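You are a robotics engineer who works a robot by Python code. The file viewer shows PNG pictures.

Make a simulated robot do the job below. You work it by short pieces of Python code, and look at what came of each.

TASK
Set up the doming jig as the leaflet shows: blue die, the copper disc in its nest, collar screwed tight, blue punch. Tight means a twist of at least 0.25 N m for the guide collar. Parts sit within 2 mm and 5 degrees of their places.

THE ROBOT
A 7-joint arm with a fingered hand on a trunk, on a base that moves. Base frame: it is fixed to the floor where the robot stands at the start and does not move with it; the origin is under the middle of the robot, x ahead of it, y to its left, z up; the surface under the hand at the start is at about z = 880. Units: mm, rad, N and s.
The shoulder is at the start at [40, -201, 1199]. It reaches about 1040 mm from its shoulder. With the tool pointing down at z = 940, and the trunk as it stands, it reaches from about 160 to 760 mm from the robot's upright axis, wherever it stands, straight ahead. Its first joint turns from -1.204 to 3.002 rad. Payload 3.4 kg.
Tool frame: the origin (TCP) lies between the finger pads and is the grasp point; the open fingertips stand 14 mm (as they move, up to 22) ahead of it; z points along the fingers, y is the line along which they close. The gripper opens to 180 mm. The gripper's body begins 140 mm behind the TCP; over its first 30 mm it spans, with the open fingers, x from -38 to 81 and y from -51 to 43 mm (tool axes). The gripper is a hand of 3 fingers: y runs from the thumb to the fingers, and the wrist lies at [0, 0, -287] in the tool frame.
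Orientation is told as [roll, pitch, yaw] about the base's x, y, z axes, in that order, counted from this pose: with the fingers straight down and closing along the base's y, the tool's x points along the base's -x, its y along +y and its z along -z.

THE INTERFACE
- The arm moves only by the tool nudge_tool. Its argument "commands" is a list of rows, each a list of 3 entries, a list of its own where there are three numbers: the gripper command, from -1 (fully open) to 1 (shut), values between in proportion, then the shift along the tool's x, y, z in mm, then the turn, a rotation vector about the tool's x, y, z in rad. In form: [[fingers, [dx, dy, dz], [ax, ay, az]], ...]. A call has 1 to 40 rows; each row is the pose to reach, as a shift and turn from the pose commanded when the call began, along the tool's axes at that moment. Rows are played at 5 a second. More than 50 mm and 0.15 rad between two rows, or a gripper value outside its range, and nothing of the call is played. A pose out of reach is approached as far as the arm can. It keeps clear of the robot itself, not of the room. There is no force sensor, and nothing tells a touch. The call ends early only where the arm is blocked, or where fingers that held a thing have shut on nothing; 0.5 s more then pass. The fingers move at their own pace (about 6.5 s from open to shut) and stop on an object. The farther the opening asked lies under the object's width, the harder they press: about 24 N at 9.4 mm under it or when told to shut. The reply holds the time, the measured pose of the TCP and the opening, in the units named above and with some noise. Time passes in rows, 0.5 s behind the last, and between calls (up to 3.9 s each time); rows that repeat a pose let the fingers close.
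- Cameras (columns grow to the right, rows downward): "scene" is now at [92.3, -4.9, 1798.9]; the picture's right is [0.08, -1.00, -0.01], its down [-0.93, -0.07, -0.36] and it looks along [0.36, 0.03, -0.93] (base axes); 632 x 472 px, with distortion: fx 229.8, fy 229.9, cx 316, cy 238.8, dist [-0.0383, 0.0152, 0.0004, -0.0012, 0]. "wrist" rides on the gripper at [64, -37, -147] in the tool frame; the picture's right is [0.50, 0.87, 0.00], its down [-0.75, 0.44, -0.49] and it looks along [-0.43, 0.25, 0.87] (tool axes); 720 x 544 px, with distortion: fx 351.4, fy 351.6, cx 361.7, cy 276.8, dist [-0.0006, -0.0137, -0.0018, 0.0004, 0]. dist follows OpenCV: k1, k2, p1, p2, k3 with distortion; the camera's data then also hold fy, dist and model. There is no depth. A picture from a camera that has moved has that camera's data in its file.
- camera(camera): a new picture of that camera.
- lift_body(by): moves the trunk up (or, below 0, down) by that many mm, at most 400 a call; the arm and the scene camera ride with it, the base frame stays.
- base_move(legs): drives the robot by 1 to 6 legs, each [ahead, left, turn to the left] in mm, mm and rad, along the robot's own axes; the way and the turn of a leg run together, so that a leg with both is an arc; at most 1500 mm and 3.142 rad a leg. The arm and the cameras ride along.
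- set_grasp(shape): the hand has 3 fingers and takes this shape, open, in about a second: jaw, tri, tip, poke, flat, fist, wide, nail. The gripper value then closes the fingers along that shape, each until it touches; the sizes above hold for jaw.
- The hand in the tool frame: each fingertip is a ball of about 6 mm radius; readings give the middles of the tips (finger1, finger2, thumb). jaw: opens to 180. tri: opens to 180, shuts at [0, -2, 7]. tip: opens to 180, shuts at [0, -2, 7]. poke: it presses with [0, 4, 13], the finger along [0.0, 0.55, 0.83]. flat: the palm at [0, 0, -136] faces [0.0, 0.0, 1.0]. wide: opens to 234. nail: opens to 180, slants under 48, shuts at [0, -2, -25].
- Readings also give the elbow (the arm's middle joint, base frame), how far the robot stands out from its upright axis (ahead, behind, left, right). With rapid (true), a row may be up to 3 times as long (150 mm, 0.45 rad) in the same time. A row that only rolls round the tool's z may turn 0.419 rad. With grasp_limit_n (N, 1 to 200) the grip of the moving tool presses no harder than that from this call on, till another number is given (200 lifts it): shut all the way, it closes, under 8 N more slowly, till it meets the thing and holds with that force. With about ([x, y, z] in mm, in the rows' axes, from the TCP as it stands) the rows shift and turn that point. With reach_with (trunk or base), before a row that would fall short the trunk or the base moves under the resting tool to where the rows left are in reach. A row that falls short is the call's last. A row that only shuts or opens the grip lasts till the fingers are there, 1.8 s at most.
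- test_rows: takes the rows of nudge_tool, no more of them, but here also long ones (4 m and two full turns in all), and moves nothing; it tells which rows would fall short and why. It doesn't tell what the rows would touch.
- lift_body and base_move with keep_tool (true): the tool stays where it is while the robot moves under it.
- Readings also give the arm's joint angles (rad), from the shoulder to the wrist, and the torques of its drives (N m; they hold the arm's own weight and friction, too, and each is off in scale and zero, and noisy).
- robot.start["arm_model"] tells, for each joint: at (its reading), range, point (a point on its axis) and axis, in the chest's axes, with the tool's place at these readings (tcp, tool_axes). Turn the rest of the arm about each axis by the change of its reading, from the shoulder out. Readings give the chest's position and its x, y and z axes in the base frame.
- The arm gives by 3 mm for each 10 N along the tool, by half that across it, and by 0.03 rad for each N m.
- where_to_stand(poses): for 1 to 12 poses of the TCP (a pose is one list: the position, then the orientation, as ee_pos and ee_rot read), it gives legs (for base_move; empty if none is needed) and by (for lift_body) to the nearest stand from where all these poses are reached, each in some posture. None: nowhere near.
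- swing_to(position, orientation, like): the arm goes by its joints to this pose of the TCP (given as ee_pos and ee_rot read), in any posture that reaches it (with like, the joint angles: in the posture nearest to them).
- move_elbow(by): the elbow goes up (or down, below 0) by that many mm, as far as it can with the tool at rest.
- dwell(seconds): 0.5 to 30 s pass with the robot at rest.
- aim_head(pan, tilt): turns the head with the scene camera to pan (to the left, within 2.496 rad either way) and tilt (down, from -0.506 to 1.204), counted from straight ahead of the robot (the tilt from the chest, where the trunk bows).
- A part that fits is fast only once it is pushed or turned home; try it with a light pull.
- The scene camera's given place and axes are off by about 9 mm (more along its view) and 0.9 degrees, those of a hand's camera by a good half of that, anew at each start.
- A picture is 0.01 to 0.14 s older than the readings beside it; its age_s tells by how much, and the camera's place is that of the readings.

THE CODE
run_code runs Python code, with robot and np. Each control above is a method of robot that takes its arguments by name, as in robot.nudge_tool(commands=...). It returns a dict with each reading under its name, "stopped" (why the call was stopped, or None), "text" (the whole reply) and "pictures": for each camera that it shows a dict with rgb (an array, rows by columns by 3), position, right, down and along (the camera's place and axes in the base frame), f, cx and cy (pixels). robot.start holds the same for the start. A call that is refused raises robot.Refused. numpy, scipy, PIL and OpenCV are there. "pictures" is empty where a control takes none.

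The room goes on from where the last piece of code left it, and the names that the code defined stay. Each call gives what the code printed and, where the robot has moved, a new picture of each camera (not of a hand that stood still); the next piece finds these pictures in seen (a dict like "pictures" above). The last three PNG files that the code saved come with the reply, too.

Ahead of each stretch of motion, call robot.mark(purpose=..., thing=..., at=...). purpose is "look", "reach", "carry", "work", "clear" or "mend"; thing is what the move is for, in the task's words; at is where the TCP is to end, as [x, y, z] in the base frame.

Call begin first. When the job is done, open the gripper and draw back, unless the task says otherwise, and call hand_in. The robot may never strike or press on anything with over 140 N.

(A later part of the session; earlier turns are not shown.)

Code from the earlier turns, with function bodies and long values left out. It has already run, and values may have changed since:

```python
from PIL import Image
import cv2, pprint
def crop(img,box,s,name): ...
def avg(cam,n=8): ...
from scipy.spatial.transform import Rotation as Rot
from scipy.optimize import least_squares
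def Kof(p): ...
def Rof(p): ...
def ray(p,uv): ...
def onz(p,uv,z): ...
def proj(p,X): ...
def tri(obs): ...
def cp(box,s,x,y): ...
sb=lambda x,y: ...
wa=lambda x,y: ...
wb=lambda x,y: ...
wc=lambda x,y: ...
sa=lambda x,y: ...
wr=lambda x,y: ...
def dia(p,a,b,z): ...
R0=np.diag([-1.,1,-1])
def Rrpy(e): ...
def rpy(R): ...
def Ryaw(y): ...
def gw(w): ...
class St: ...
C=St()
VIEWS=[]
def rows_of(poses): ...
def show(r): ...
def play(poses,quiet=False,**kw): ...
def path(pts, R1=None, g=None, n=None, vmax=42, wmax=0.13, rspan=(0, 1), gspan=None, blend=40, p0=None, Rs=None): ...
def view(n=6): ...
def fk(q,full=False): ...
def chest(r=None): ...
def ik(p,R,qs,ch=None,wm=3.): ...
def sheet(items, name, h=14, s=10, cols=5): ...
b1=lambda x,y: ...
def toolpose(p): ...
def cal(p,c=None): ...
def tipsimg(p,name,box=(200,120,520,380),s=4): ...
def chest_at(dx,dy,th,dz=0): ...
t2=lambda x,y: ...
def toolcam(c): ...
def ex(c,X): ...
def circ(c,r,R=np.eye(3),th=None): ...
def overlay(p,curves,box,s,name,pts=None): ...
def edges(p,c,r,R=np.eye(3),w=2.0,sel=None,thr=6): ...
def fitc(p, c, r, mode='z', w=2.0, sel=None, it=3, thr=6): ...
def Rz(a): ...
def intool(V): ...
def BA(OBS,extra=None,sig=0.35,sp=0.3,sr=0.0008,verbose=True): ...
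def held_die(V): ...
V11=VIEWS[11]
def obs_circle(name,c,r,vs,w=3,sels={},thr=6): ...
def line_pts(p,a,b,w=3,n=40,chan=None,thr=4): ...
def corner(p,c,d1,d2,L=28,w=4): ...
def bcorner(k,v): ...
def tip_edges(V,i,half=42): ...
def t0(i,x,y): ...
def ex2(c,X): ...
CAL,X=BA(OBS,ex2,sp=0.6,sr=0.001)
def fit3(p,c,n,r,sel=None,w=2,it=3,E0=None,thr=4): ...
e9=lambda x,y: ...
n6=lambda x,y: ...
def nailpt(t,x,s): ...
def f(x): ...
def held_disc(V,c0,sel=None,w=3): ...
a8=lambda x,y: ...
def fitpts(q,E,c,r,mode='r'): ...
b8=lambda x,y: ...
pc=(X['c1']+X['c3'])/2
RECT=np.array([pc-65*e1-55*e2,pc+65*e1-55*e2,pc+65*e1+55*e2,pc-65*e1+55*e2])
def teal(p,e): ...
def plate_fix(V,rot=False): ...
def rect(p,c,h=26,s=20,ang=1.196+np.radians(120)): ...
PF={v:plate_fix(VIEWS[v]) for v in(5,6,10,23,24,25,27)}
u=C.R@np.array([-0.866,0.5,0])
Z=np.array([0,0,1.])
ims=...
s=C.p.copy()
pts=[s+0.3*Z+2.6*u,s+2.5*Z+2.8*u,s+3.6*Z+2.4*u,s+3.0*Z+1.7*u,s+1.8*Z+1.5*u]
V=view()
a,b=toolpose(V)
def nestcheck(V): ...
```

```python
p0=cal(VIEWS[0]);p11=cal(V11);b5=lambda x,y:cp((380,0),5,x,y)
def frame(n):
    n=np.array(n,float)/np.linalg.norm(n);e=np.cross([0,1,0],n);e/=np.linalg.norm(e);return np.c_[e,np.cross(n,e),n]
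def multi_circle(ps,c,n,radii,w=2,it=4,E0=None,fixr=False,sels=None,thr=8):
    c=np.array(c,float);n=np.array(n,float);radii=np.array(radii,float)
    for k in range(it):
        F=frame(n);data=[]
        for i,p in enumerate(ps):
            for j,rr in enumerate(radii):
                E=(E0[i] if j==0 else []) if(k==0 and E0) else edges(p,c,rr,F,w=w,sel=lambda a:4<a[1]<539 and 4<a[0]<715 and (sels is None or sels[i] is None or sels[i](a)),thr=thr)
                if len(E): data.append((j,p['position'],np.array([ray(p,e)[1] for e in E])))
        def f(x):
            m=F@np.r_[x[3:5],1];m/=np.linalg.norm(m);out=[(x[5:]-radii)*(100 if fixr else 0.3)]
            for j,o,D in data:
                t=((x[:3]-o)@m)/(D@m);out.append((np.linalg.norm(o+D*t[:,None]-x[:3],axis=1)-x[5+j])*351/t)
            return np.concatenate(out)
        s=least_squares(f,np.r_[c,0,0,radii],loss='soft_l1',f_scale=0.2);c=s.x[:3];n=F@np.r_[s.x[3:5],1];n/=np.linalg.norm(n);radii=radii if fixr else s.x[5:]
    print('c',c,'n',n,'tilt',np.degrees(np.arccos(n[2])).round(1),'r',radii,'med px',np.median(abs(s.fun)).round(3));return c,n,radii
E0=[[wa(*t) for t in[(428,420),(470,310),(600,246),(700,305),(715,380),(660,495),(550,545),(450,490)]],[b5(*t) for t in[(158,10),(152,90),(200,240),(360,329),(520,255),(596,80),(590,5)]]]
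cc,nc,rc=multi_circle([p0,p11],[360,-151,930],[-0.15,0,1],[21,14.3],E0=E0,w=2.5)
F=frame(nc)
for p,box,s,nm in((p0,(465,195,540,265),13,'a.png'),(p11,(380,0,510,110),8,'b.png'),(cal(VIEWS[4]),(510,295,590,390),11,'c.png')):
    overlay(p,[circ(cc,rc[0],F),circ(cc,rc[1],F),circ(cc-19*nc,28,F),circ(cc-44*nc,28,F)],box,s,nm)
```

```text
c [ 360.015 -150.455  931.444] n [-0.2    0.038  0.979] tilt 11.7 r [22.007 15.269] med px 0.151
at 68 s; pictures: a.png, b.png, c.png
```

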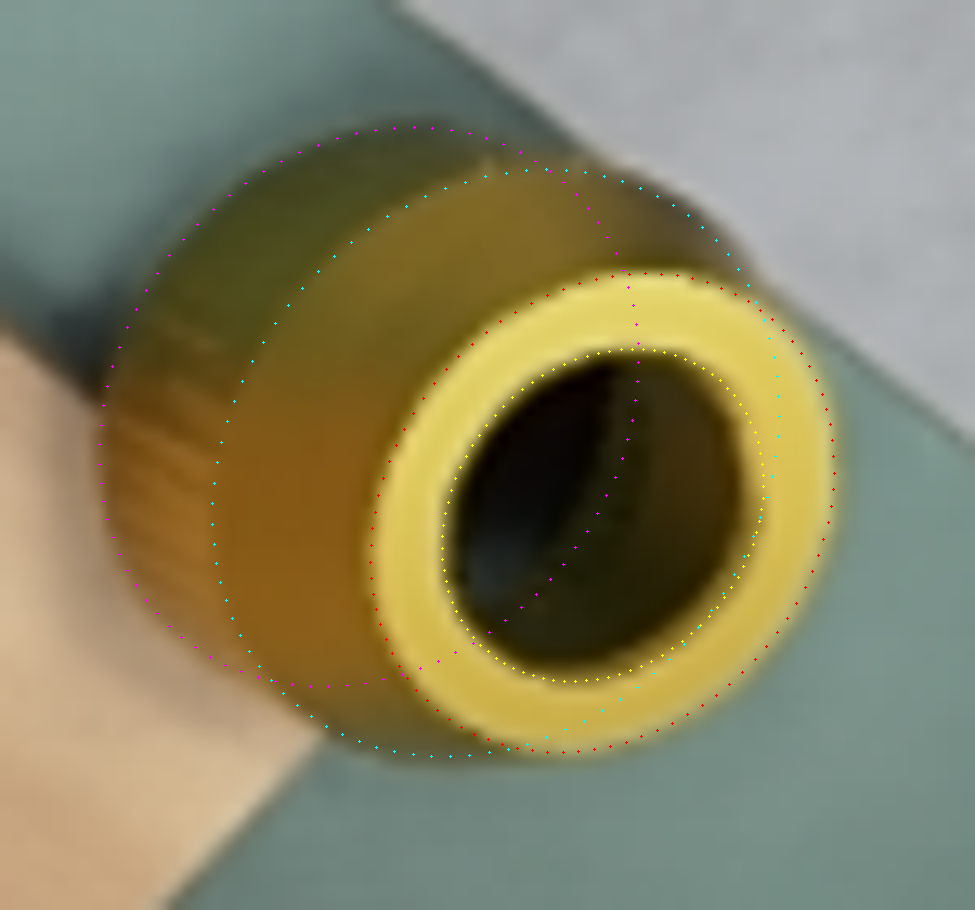

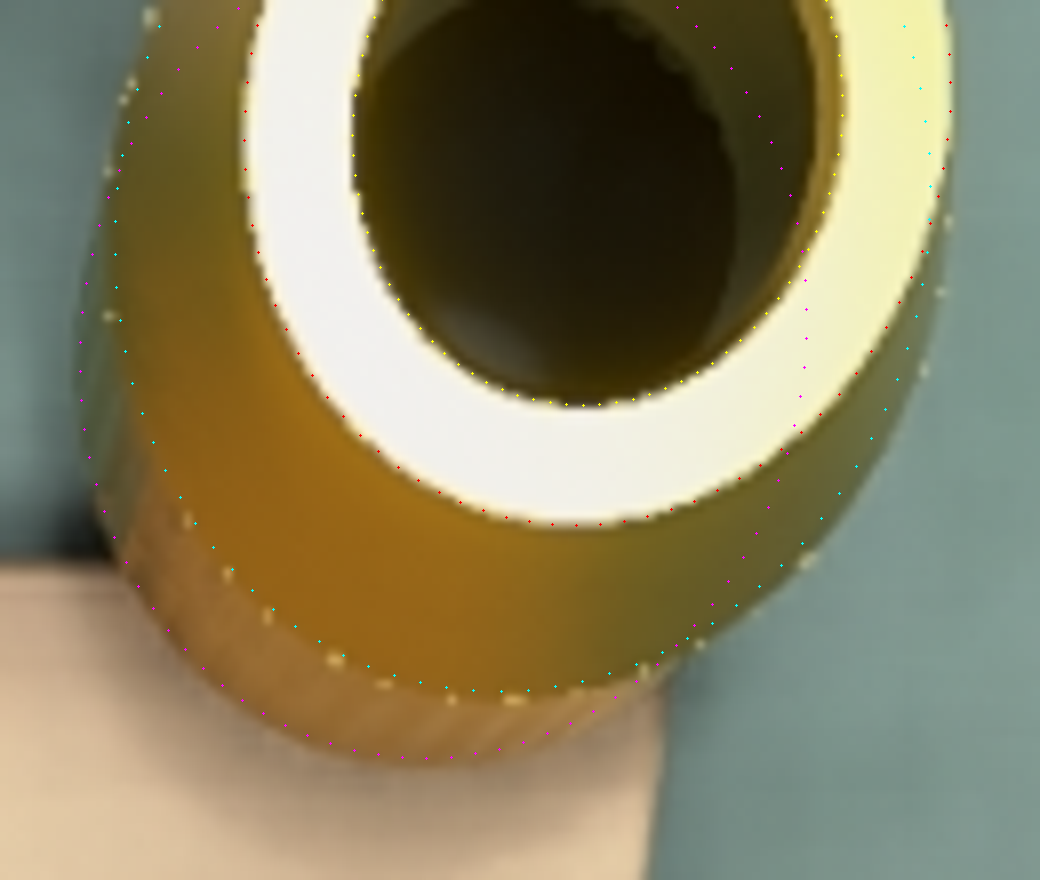

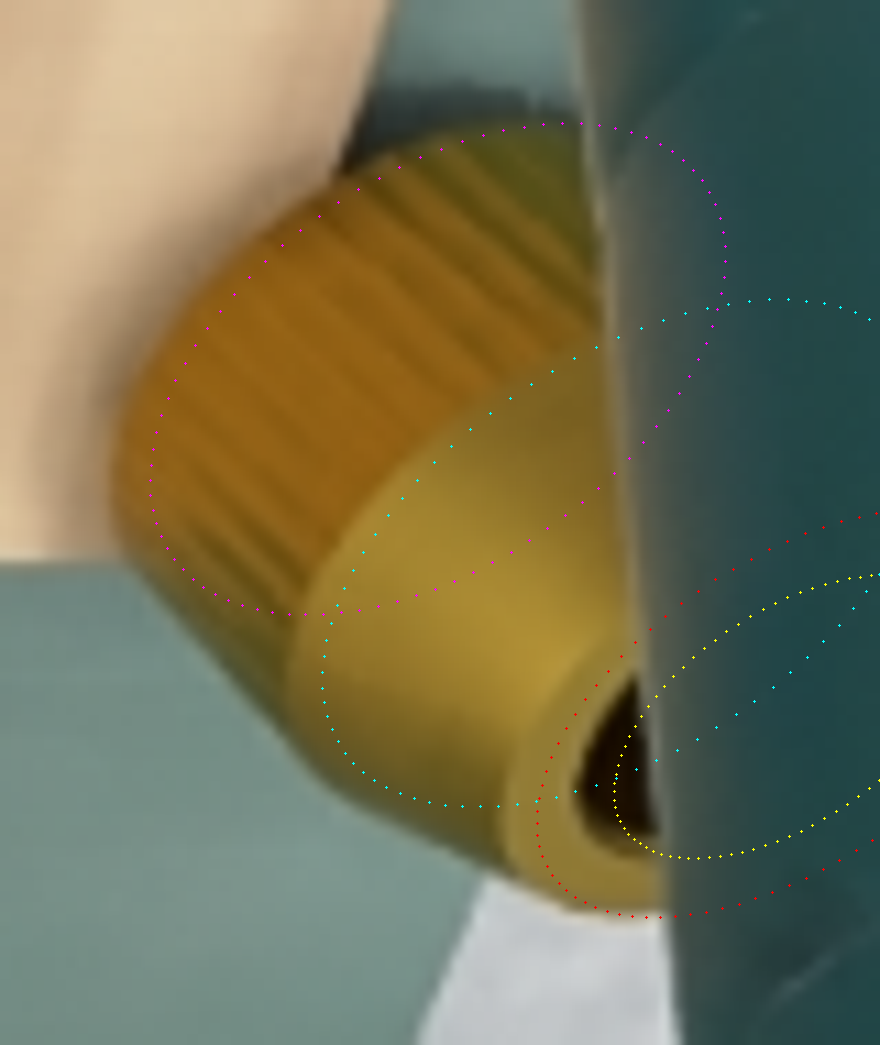

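```python
def Rtilt(n,yaw):
    n=np.array(n,float)/np.linalg.norm(n);ax=np.cross([0,0,1],n);s=np.linalg.norm(ax)
    return Rot.from_rotvec(ax/s*np.arcsin(s)).as_matrix()@Ryaw(yaw) if s>1e-9 else Ryaw(yaw)
robot.mark(purpose='clear',thing='copper disc',at=[536,212,975])
r=play(path([C.p+[0,0,55]],n=6));Vd=view()
r=robot.set_grasp(shape='jaw');C.last=r;C.g=-1
hov=cc+45*nc;Rc=Rtilt(nc,3.2)
ps=path([[420,-40,1030],cc+90*nc,hov],Rc,gw(82),wmax=0.145,blend=70)
print(len(ps),robot.test_rows(commands=rows_of(ps+[(cc-24*nc,Rc,0)]))['text'])
crop(Vd['rgb'],(305,150,425,270),8,'a.png')
```

```text
t 70.1 pos [536.7, 212.8, 973.1] rot [0.001, -0.003, 1.192] w 33.1 stopped None
  tips [[20.1, 11.9, -24.1], [-19.8, 11.5, -25.0], [-0.2, -22.7, -23.7]]
  q [-0.599, 2.272, 0.501, 1.841, -1.103, 1.182, 1.152] tau [16.15, 9.42, 9.26, -2.74, 0.49, 0.06, 0.04]
  elbow [320.2, -43.5, 1384.5] chest [29.8, 389.4, 1199.0] out [578.0, 261.0, 262.0, 579.0]
  cmd [537.635 211.282 974.954] [0.    0.    1.196]
view 31
22 every row is in reach
fingertips at the last pose, as now bent (base frame): [[447.0, -192.0, 917.0], [290.0, -201.0, 886.0], [361.0, -56.0, 895.0]]
at 71 s; pictures: scene, wrist, a.png
```

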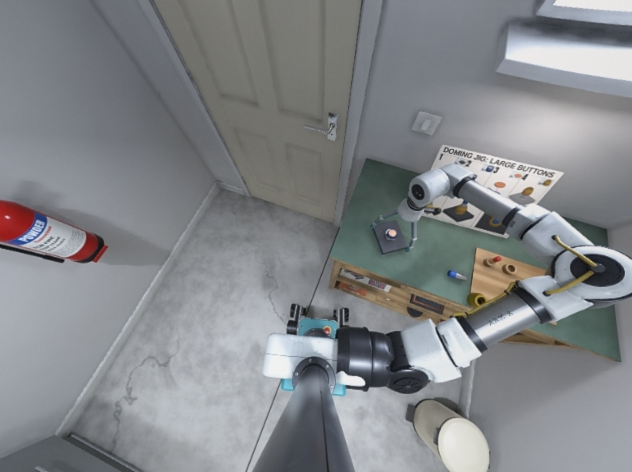

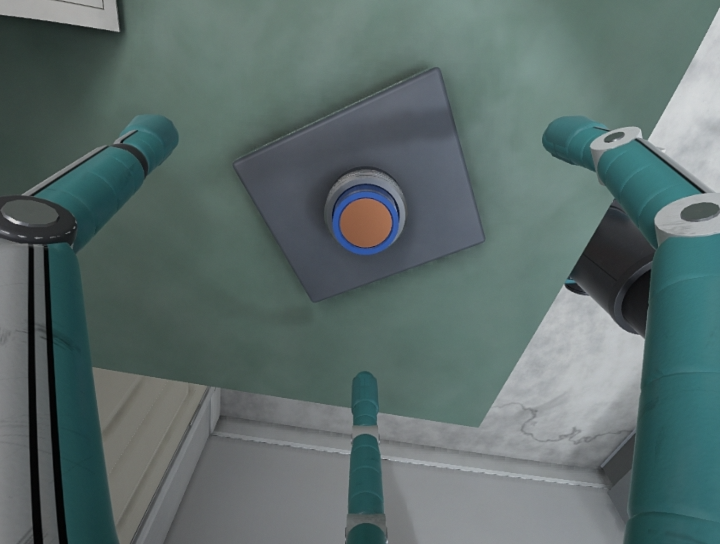

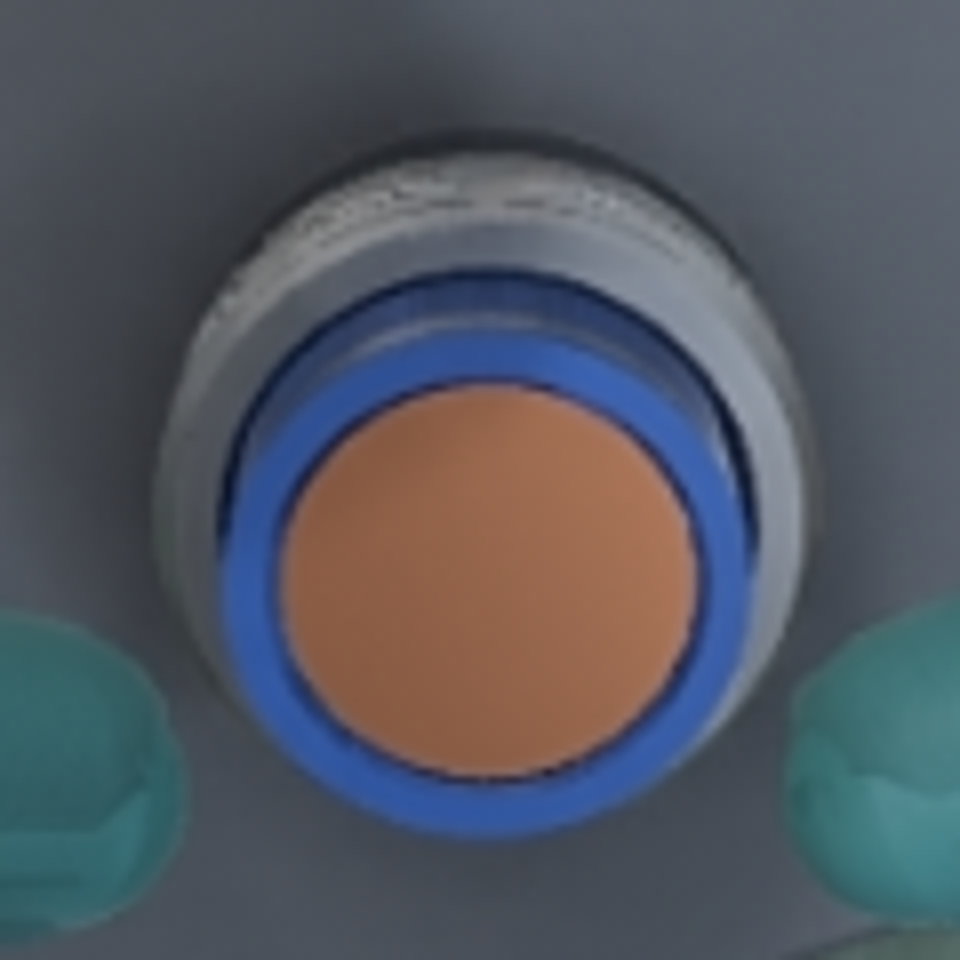

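```python
VJ=view()
robot.mark(purpose='reach',thing='guide collar',at=list(map(float,cc-24*nc)))
r=play(ps,grasp_limit_n=22);V=view();a,b=toolpose(V);print(a,rpy(b),a-C.p)
p=cal(V);c2,n2,r2=multi_circle([p],cc,nc,[22,15.27],w=4,it=5,fixr=True)
c3,n3,r3=multi_circle([p0,p11,p],c2,n2,[22,15.27],w=3)
F=frame(n2);overlay(p,[circ(c2,22,F),circ(c2,15.27,F),circ(c2-19*n2,28.6,F),circ(c2-45*n2,28.6,F)],(290,135,440,285),7,'a.png')
```

```text
view 32
t 76.5 pos [349.0, -149.2, 975.7] rot [0.054, 0.197, -3.081] w 81.8 stopped None
  tips [[39.6, 22.6, 8.1], [-40.6, 23.1, 6.8], [0.4, -48.1, 7.5]]
  q [-0.915, 0.929, 1.534, 2.018, -1.756, 1.909, -1.677] tau [-2.09, 11.93, 8.56, 1.91, 0.47, -0.2, 0.03]
  elbow [-15.8, -154.3, 1082.2] chest [28.3, 387.4, 1198.5] out [290.0, 261.0, 261.0, 686.0]
  cmd [ 351.031 -148.765  975.505] [ 0.05   0.198 -3.078]
view 33
[ 350.445 -148.646  975.316] [ 0.054  0.198 -3.082] [-0.587  0.119 -0.189]
c [ 359.91  -149.363  930.555] n [-0.208  0.025  0.978] tilt 12.1 r [22.   15.27] med px 0.196
c [ 359.901 -149.683  929.464] n [-0.188  0.029  0.982] tilt 11.0 r [22.002 15.358] med px 0.24
at 77 s; pictures: scene, wrist, a.png
```

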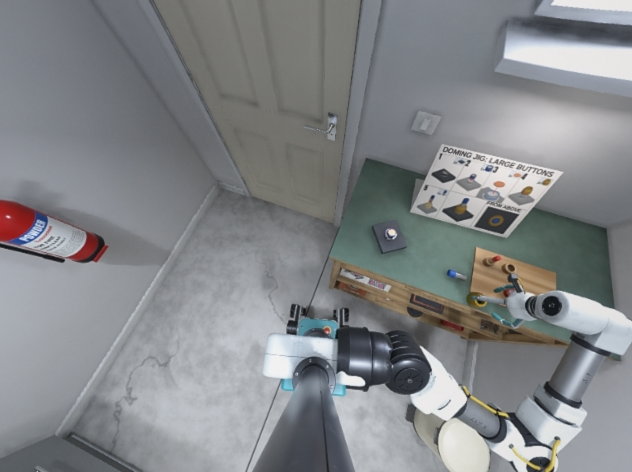

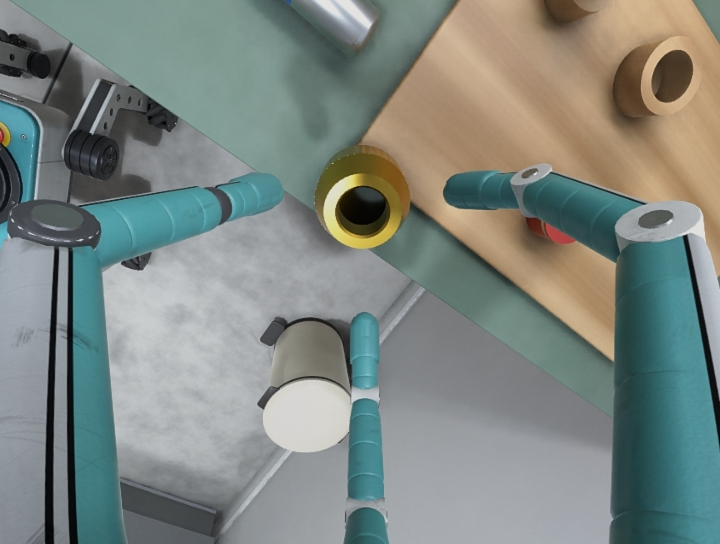

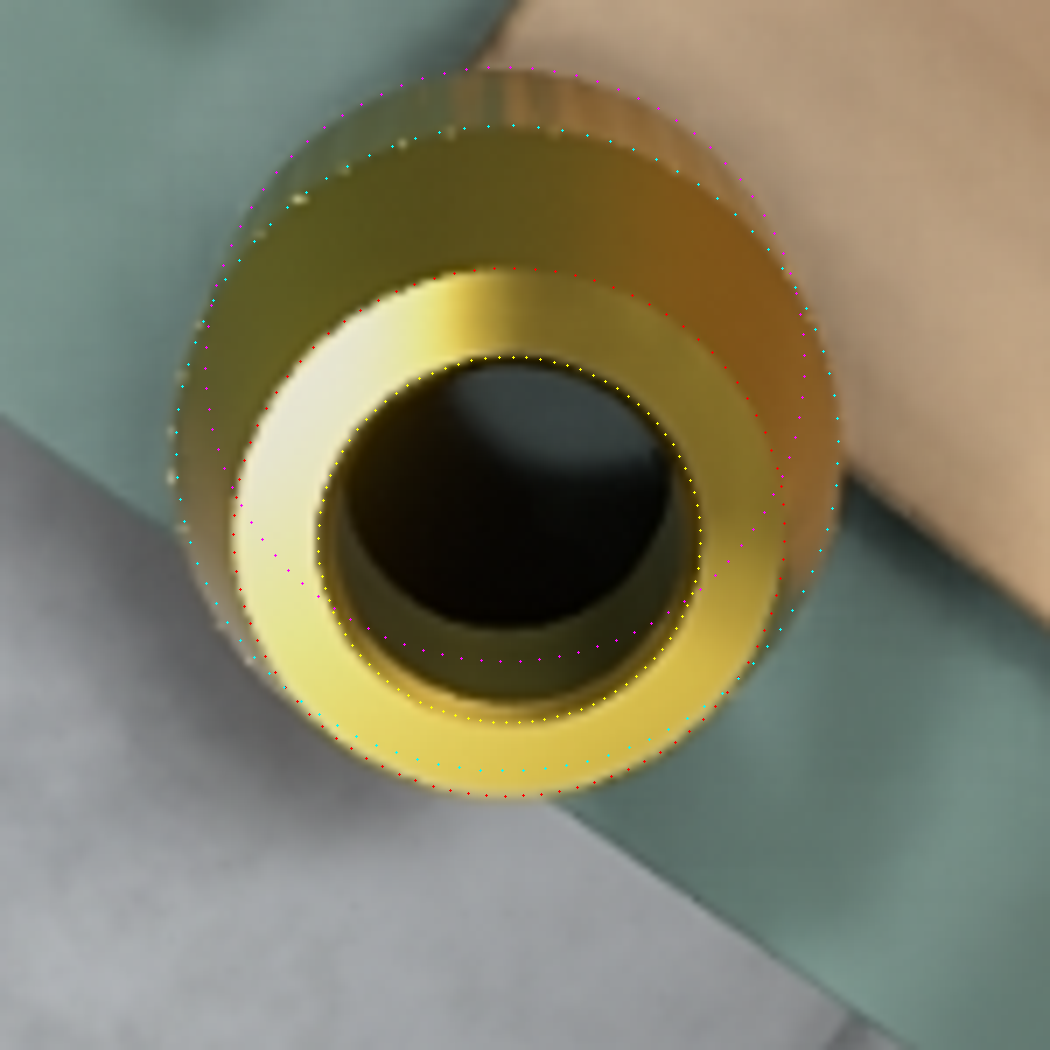

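```python
ct=b.T@(c2-a);print(ct,b.T@n2)
tgt=C.p+C.R@(ct+[0,0,23])
ps=path([tgt],g=gw(72),n=7)+[(tgt,C.R,gw(72)),(tgt,C.R,1.0),(tgt,C.R,1.0)]
r=play(ps,grasp_limit_n=22);V=view();a,b=toolpose(V);print(a,rpy(b),a-C.p)
def collar_in_tool(V,c0=(0,0,23),name='a.png',w=4):
    q=intool(V);c,n,_=multi_circle([q],c0,[0,0,1],[22,15.3],w=w,it=5,fixr=True);F=frame(n)
    overlay(q,[circ(c,22,F),circ(c,15.3,F),circ(c-19*n,28.8,F),circ(c-45*n,28.6,F)],(280,150,450,340),6,name);return c,n
cg,ng=collar_in_tool(V)
```

```text
[ 0.425 -1.202 45.739] [-0.01   0.017 -1.   ]
t 79.9 pos [364.6, -147.5, 906.9] rot [0.054, 0.199, -3.081] w 51.1 stopped None
  tips [[27.0, 17.6, 6.4], [-29.1, 16.4, 7.5], [0.9, -27.9, 6.5]]
  q [-0.908, 0.88, 1.358, 2.014, -1.845, 1.751, -1.695] tau [-1.79, 11.14, 10.35, 2.83, 0.47, -0.41, -0.04]
  elbow [-30.8, -147.6, 1065.7] chest [28.4, 387.5, 1198.5] out [304.0, 261.0, 261.0, 687.0]
  cmd [ 365.106 -150.122  908.224] [ 0.05   0.198 -3.078]
view 34
[ 363.779 -148.536  907.667] [ 0.055  0.197 -3.08 ] [-1.328  1.586 -0.557]
c [ 0.926  4.392 22.104] n [0.004 0.035 0.999] tilt 2.0 r [22.  15.3] med px 0.382
at 80 s; pictures: scene, wrist, a.png
```

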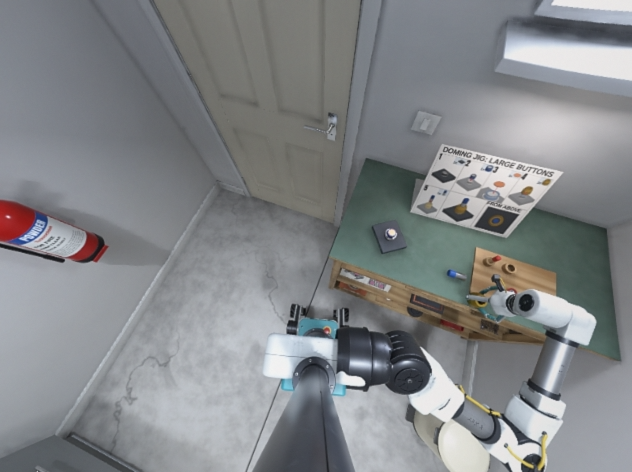

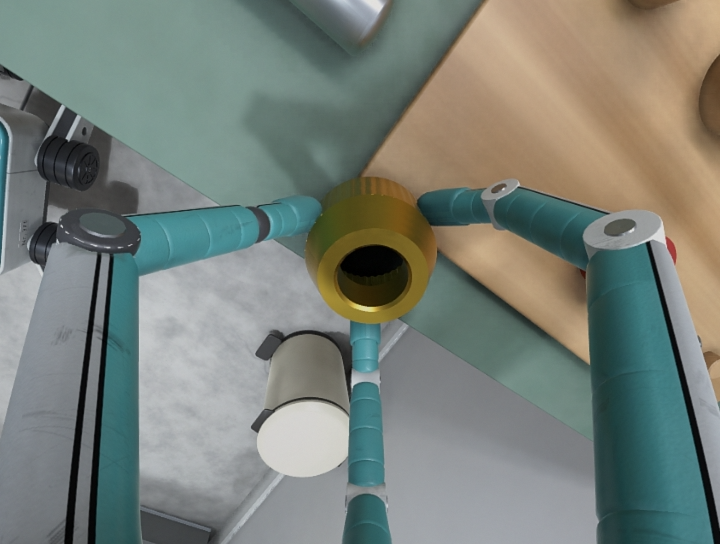

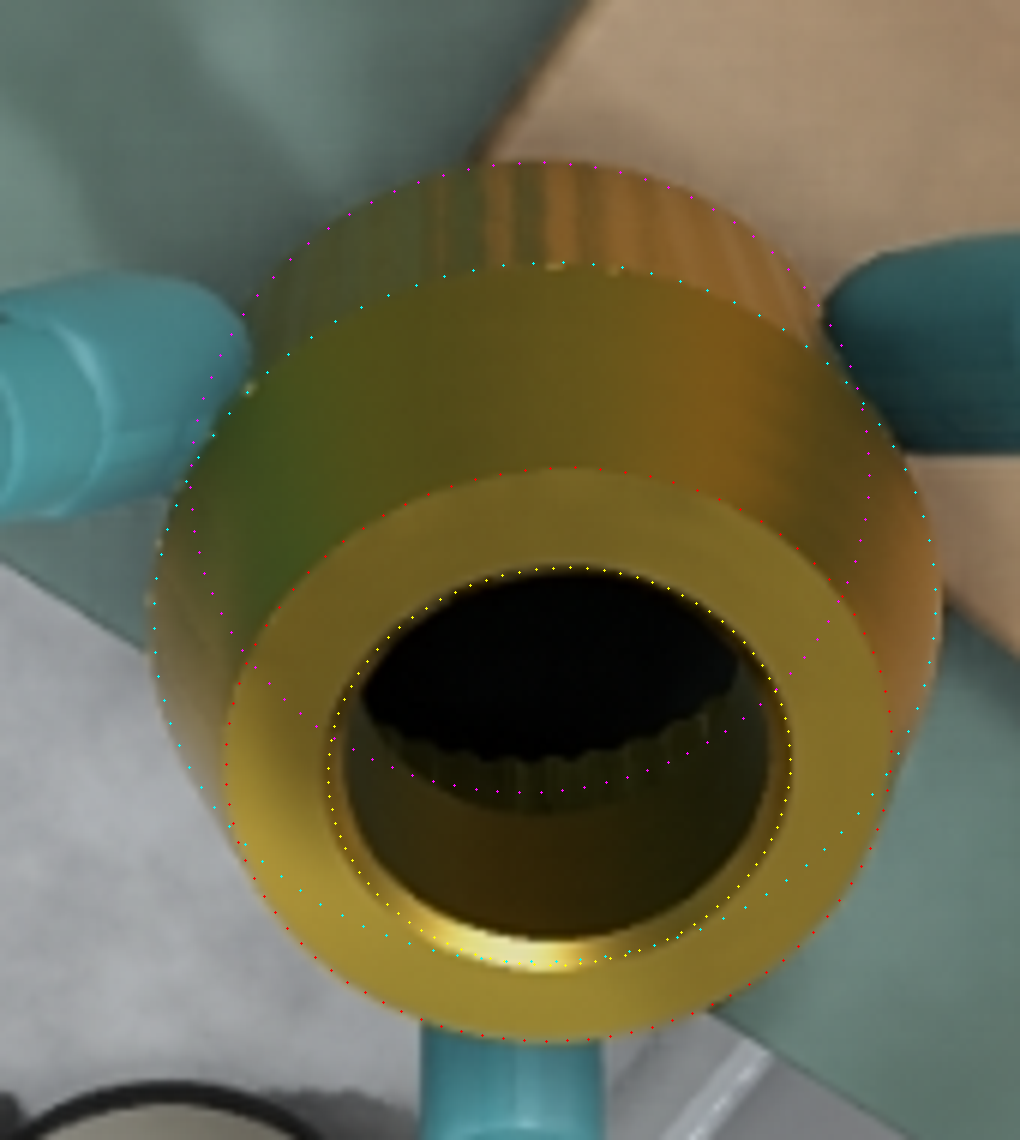

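```python
Rj=Ryaw(4.95);hv=np.array([537.2,215.2,1015])-Rj@np.array([-0.9,3.3,0])
ps=path([C.p+[0,5,95],[440,0,1015],hv],Rj,wmax=0.145,rspan=(0.12,1),blend=55)
t=robot.test_rows(commands=rows_of(ps+[(hv-[0,0,75],Rj,1)]));print(len(ps),t['text'])
if 'every row' in t['text']:
    robot.mark(purpose='carry',thing='guide collar',at=[float(hv[0]),float(hv[1]),944])
    r=play(ps);V=view();a,b=toolpose(V);print(a,rpy(b),a-C.p);print(r['text'])
    cg,ng=collar_in_tool(V,cg)
```

```text
22 every row is in reach
fingertips at the last pose, as now bent (base frame): [[544.0, 247.0, 932.0], [557.0, 192.0, 932.0], [506.0, 210.0, 933.0]]
t 85.6 pos [534.3, 216.1, 1012.9] rot [-0.003, 0.003, -1.334] w 50.9 stopped None
  tips [[28.3, 18.2, 7.6], [-28.6, 16.8, 6.5], [0.9, -27.9, 6.5]]
  q [-0.855, 2.107, 1.004, 1.812, -1.265, 1.506, -2.506] tau [18.89, 8.03, 11.19, -2.25, 0.92, 0.1, -0.06]
  elbow [327.4, -73.3, 1319.5] chest [29.5, 387.9, 1198.1] out [575.0, 261.0, 262.0, 608.0]
  cmd [ 533.781  215.298 1015.   ] [ 0.     0.    -1.333]
view 35
[ 533.92   215.587 1012.963] [-0.002  0.003 -1.333] [ 0.139  0.289 -2.037]
time: 85.6
ee_pos: [534.3, 216.1, 1012.9]
ee_rot: [-0.003, 0.003, -1.334]
width: 50.9
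shape: jaw
fingertips: [[28.3, 18.2, 7.6], [-28.6, 16.8, 6.5], [0.9, -27.9, 6.5]]
joint angles: [-0.855, 2.107, 1.004, 1.812, -1.265, 1.506, -2.506]
joint torques: [18.89, 8.03, 11.19, -2.25, 0.92, 0.1, -0.06]
elbow: [327.4, -73.3, 1319.5]
joints allow a turn about the tool's z of: [5.76, -0.524]
trunk travel left (down, up): [-306.0, 236.0]
robot x, y, heading: [6.9, 390.7, 0.2]
stands out: [575.0, 261.0, 262.0, 608.0]
chest position: [29.5, 387.9, 1198.1]
chest axes: [[0.9782, 0.1955, -0.0707], [-0.1956, 0.9807, 0.0054], [0.0704, 0.0086, 0.9975]]
head pan, tilt: [0.08, 1.201]
c [ 0.515  4.845 22.506] n [0.002 0.037 0.999] tilt 2.1 r [22.  15.3] med px 0.124
at 86 s; pictures: scene, wrist, a.png
```

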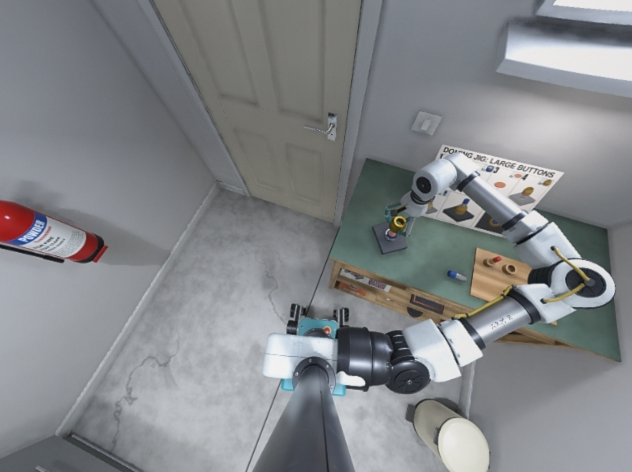

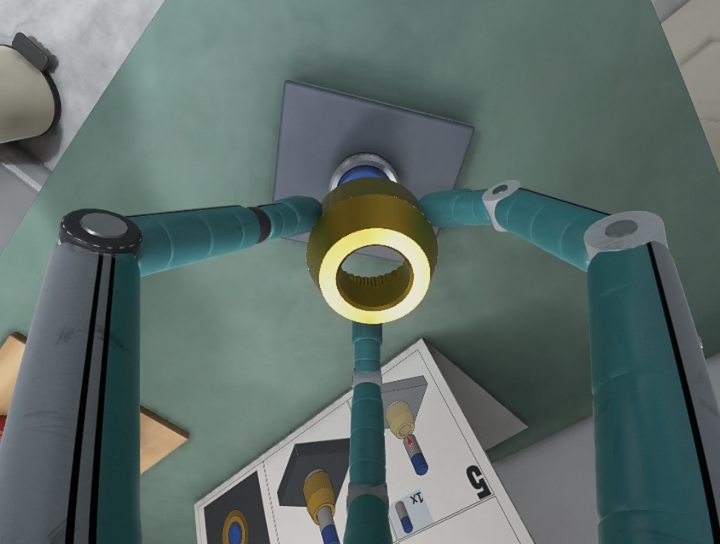

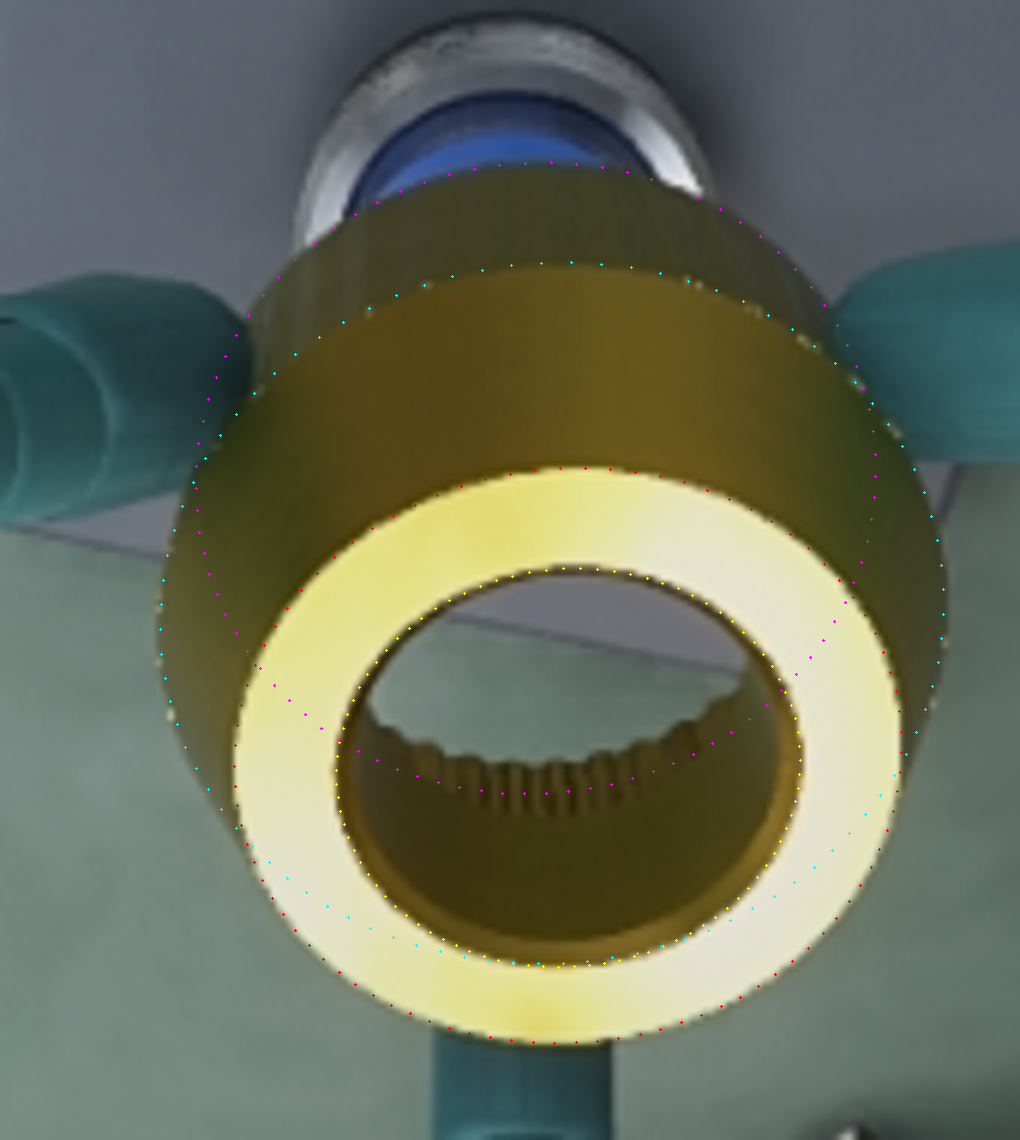

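```python
V35=VIEWS[35]
def collar_fit(V,c,n,name='a.png',free=False,geo=(19.0,28.9,45.0),w=2.5,bottom=True):
    q=intool(V);c=np.array(c,float);n=np.array(n,float);geo=np.array(geo,float)
    for k in range(4):
        F=frame(n);uu=proj(q,c)[0];ub=proj(q,c-geo[2]*n)[0];us=proj(q,c-geo[0]*n)[0];ww=w if k==0 else 1.5
        spec=[(lambda g:(0,22.0),None),(lambda g:(0,15.3),None),(lambda g:(g[0],g[1]),lambda a:(a[1]<us[1]-35) or (us[1]-18<a[1]<us[1]+12))]
        if bottom: spec.append((lambda g:(g[2],g[1]),lambda a:a[1]<ub[1]-30))
        data=[]
        for fn,sel in spec:
            d,rr=fn(geo);E=edges(q,c-d*n,rr,F,w=ww,sel=sel,thr=3)
            if len(E): data.append((fn,np.array([ray(q,e)[1] for e in E]),E))
        o=q['position']
        def f(x):
            m=F@np.r_[x[3:5],1];m/=np.linalg.norm(m);out=[(x[5:]-geo)*(0.2 if free else 100)]
            for fn,D,_ in data:
                d,rr=fn(x[5:]);c_=x[:3]-d*m;t=((c_-o)@m)/(D@m);out.append((np.linalg.norm(o+D*t[:,None]-c_,axis=1)-rr)*351/t)
            return np.concatenate(out)
        s=least_squares(f,np.r_[c,0,0,geo],loss='soft_l1',f_scale=0.2);c=s.x[:3];n=F@np.r_[s.x[3:5],1];n/=np.linalg.norm(n);geo=s.x[5:]
    F=frame(n);print('collar(z-up tool)',c,n,'tilt',np.degrees(np.arccos(n[2])).round(1),'geo',geo,'med',np.median(abs(s.fun)).round(2))
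    if name: overlay(q,[circ(c-fn(geo)[0]*n,fn(geo)[1],F) for fn,_ in spec],(280,140,450,340),5,name)
    return c,n,geo
cg,ng,GEO=collar_fit(V35,cg,ng,free=True,name=None)
p=cal(V35);a,b=toolpose(V35);uu=proj(p,[536.3,216.5,922])[0]
cb,_,_=fitc(p,[536.3,216.5,922],19.65,'zr',w=2.5,sel=lambda a:a[1]<178)
cb2,_,_=fitc(p,cb,23,'zr',w=1,sel=lambda a:a[1]<182,thr=3)
nt=R0@ng;bt=R0@(cg-GEO[2]*ng);print('bottom in tool',bt)
def level(R,nt):
    m=R@nt;ax=np.cross(m,[0,0,1]);return Rot.from_rotvec(ax).as_matrix()@R
Rerr=b@C.R.T;Rn=level(Ryaw(5.25),nt);off=a-C.p
tgt=np.r_[cb[:2],927]-Rn@bt-off;print(tgt,rpy(Rn))
r=play(path([tgt+[0,0,30],tgt],Rn,n=10,rspan=(0,0.6)));V=view();a,b=toolpose(V);print(a,rpy(b),a-C.p)
cg,ng,_=collar_fit(V,cg,ng,geo=GEO);print('bottom',a+b@R0@(cg-GEO[2]*ng),'axis',b@R0@ng)
```

```text
collar(z-up tool) [ 0.421  4.782 22.705] [0.003 0.037 0.999] tilt 2.1 geo [18.168 28.84  44.074] med 0.2
circle [535.406 214.717 922.   ] 19.65 n 38 med 0.062
circle [535.649 214.528 922.   ] 23 n 42 med 0.071
bottom in tool [-0.269  3.156 21.338]
[531.707 212.704 950.244] [ 0.037 -0.003 -1.033]
t 88.0 pos [530.5, 214.4, 949.1] rot [0.037, -0.006, -1.036] w 50.9 stopped None
  tips [[28.3, 18.2, 7.6], [-29.1, 18.7, 7.1], [0.9, -27.9, 6.5]]
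  q [-0.897, 2.077, 0.913, 1.888, -1.36, 1.347, -2.768] tau [17.04, 8.56, 11.11, -0.98, 0.86, -0.19, 0.03]
  elbow [328.3, -78.7, 1301.2] chest [29.3, 387.9, 1198.5] out [565.0, 261.0, 262.0, 616.0]
  cmd [531.707 212.704 950.244] [ 0.037 -0.003 -1.033]
view 36
[530.836 214.196 949.769] [ 0.038 -0.004 -1.035] [-0.871  1.492 -0.475]
collar(z-up tool) [ 0.233  4.915 22.727] [0.003 0.037 0.999] tilt 2.1 geo [18.168 28.84  44.074] med 0.21
bottom [534.44  216.099 928.592] axis [-0.001  0.001  1.   ]
at 88 s; pictures: scene, wrist, a.png
```

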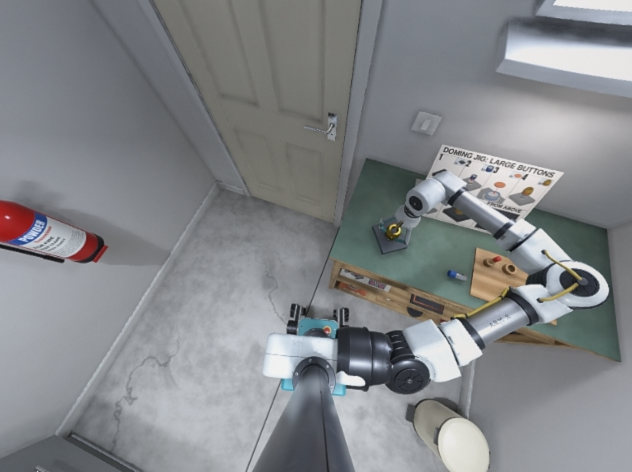

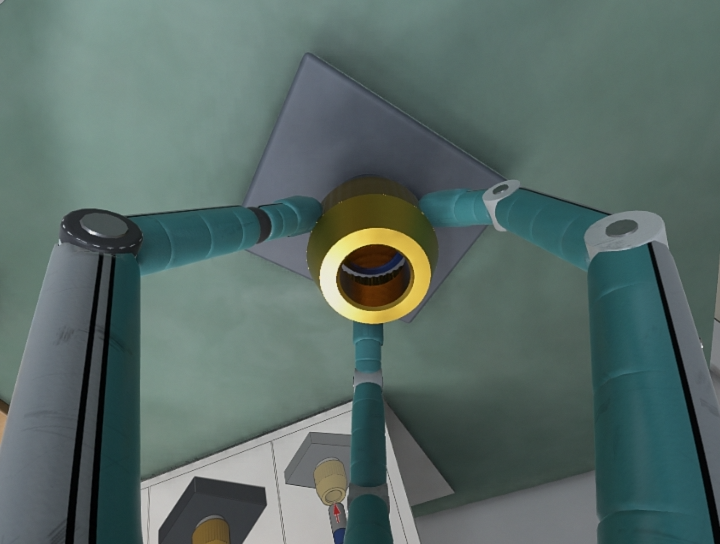

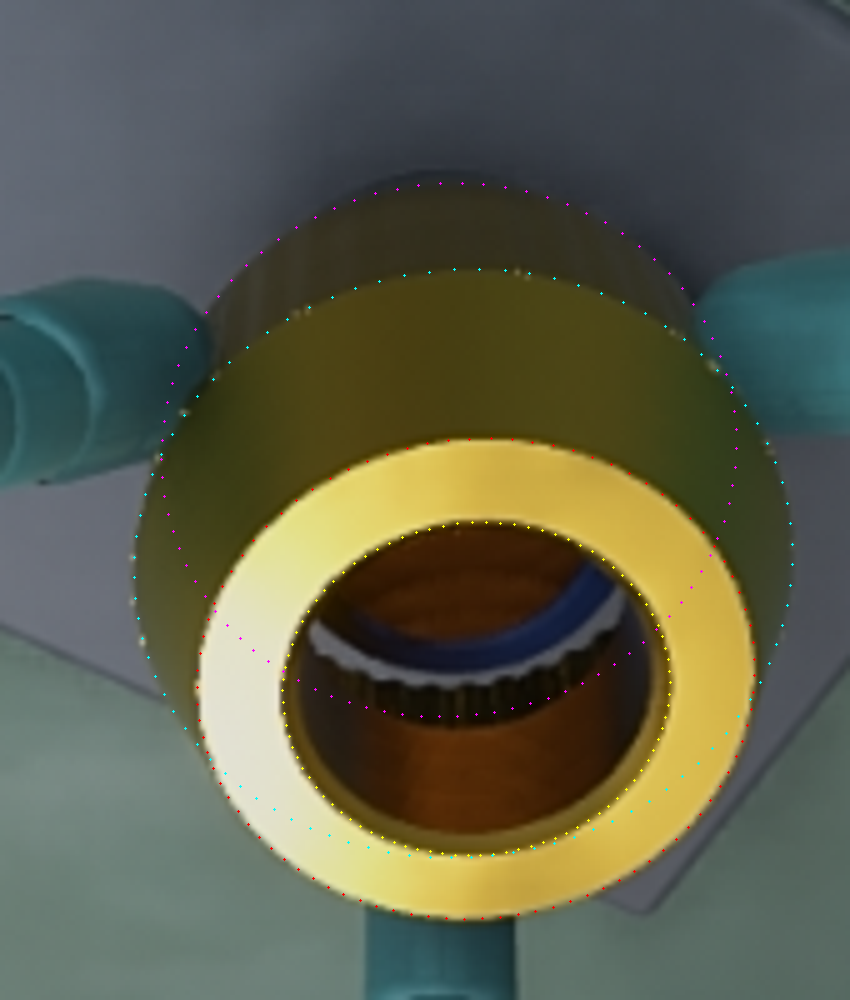

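```python
def plate_pose(V,ang0=0.0,c0=None,excl=None,name=None,w0=5):
    # plate centre (x, y, z) and turn as seen in this view's frame
    p=cal(V);d=np.r_[(pc if c0 is None else c0),ang0];o=p['position']
    def corners(x): return (RECT-pc)@Rz(x[3]).T+x[:3]
    for it in range(3):
        Cn=corners(d);Es=[];allE=[]
        for i in range(4):
            A,Bb=Cn[i],Cn[(i+1)%4];uu=(Bb-A)/np.linalg.norm(Bb-A)
            if np.cross(uu,o-A)[2]<-6: continue
            E=[e for e in line_pts(p,A+(Bb-A)*.04,A+(Bb-A)*.96,w=w0 if it==0 else 1.5,n=70,thr=3) if not teal(p,e) and not(excl and excl(e))]
            if len(E): Es.append((i,np.array([ray(p,e)[1] for e in E])));allE+=E
        def f(x):
            Cn=corners(x);out=[[(x[2]-pc[2])*0.3]]
            for i,D in Es:
                A,Bb=Cn[i],Cn[(i+1)%4];Q=o+D*((A[2]-o[2])/D[:,2])[:,None];out.append(np.cross((Bb-A)/np.linalg.norm(Bb-A),Q-A)[:,2])
            return np.concatenate(out)
        s=least_squares(f,d,loss='cauchy',f_scale=0.4 if it==0 else 0.15,x_scale=[1,1,1,.01]);d=s.x
    print('plate',d[:3],'turn deg',np.degrees(d[3]).round(2),'med',np.median(abs(s.fun)).round(3),len(s.fun),'edges',[i for i,_ in Es])
    if name:
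        Cn=corners(d);overlay(p,[np.linspace(Cn[i],Cn[(i+1)%4],40) for i in range(4)],(170,20,560,370),3,name,pts=allE)
    return d
colex=lambda e:((e[0]-368)/75)**2+((e[1]-250)/85)**2<1
V36=VIEWS[36];d=plate_pose(V36,excl=colex,name='b.png')
d0=plate_pose(VJ);p=cal(VJ);fitc(p,np.r_[d0[:2],922],19.65,'zr',w=1.2,sel=lambda a:a[1]<205)
d1=plate_pose(V35,excl=colex)
p=cal(V36);fitc(p,np.r_[d[:2],936],18.05,'zr',w=2,sel=lambda a:255<a[1]<277 and 345<a[0]<403)
```

```text
plate [536.629 216.621 897.607] turn deg 0.03 med 0.068 176 edges [0, 1, 2, 3]
plate [535.31  216.97  895.759] turn deg -0.03 med 0.065 195 edges [1, 2, 3]
circle [535.317 216.442 922.   ] 19.65 n 46 med 0.054
plate [529.171 225.726 893.472] turn deg 0.1 med 0.071 108 edges [1, 2, 3]
circle [537.27  216.571 936.   ] 18.05 n 33 med 0.242
at 88 s; pictures: b.png
```

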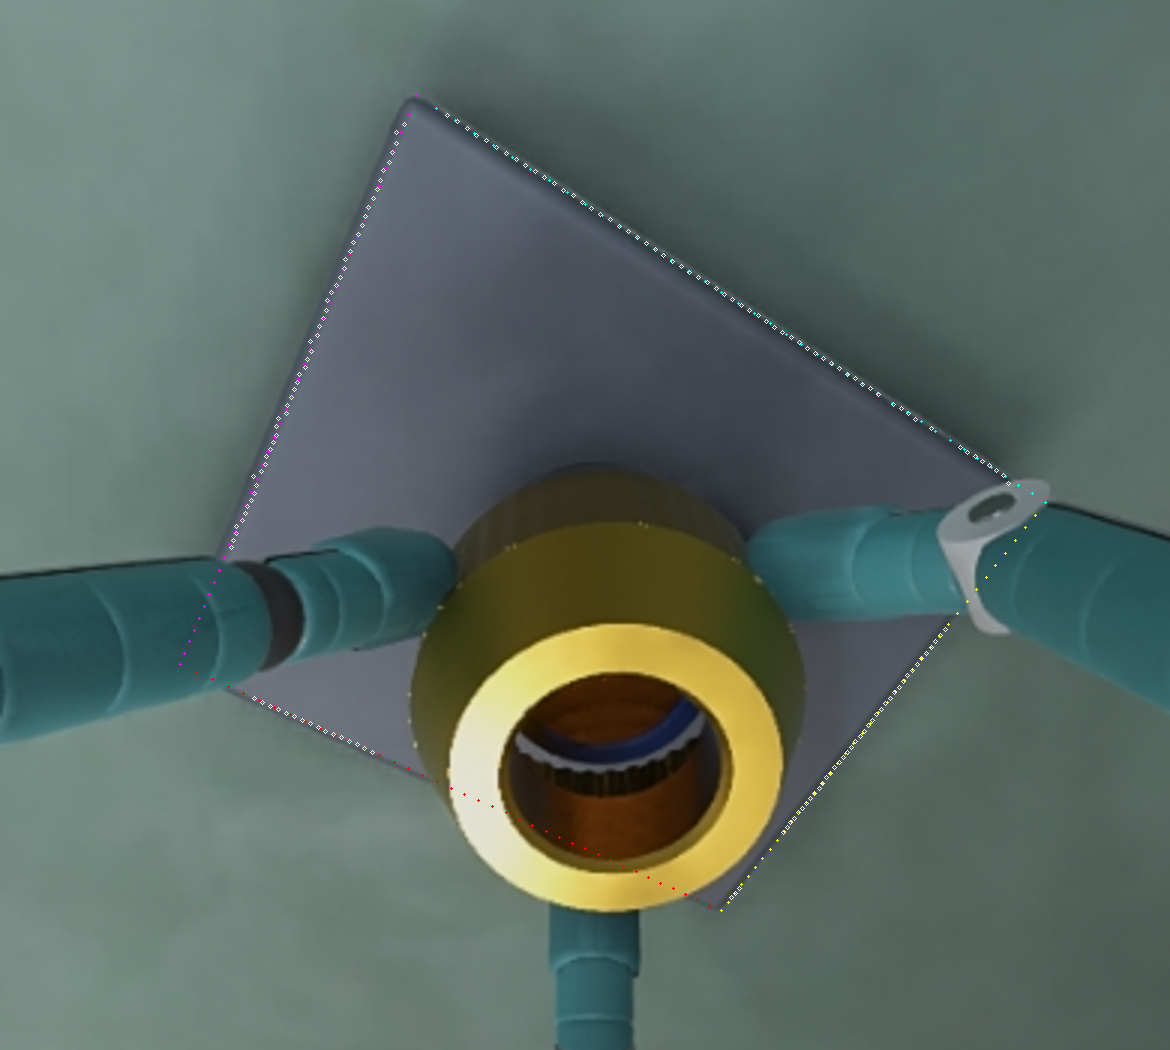

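```python
_lp=line_pts
def line_pts(p,a,b,**k):
    q=dict(p);im=p['rgb'].astype(float);g=(im[...,1]-0.5*(im[...,0]+im[...,2]))*4+100;q['rgb']=np.dstack([g,g,g]);return _lp(q,a,b,**k)
d=plate_pose(V36,excl=colex,name='b.png')
d0=plate_pose(VJ)
d1=plate_pose(V35,excl=colex)
a,b=toolpose(V36);bot=a+b@R0@(cg-GEO[2]*ng);print(bot)
p=cal(V36);overlay(p,[circ(np.r_[d[:2],936],18.05),circ(np.r_[d[:2],900],23),circ(bot,25),circ(np.r_[d[:2],922],23)],(310,160,430,300),8,'a.png')
```

```text
plate [535.355 215.957 899.78 ] turn deg -0.03 med 0.101 182 edges [0, 1, 2, 3]
plate [535.43  215.72  900.095] turn deg -0.04 med 0.12 211 edges [1, 2, 3]
plate [528.23  226.483 898.772] turn deg 0.01 med 0.163 125 edges [1, 2, 3]
[534.44  216.099 928.592]
at 88 s; pictures: b.png, a.png
```

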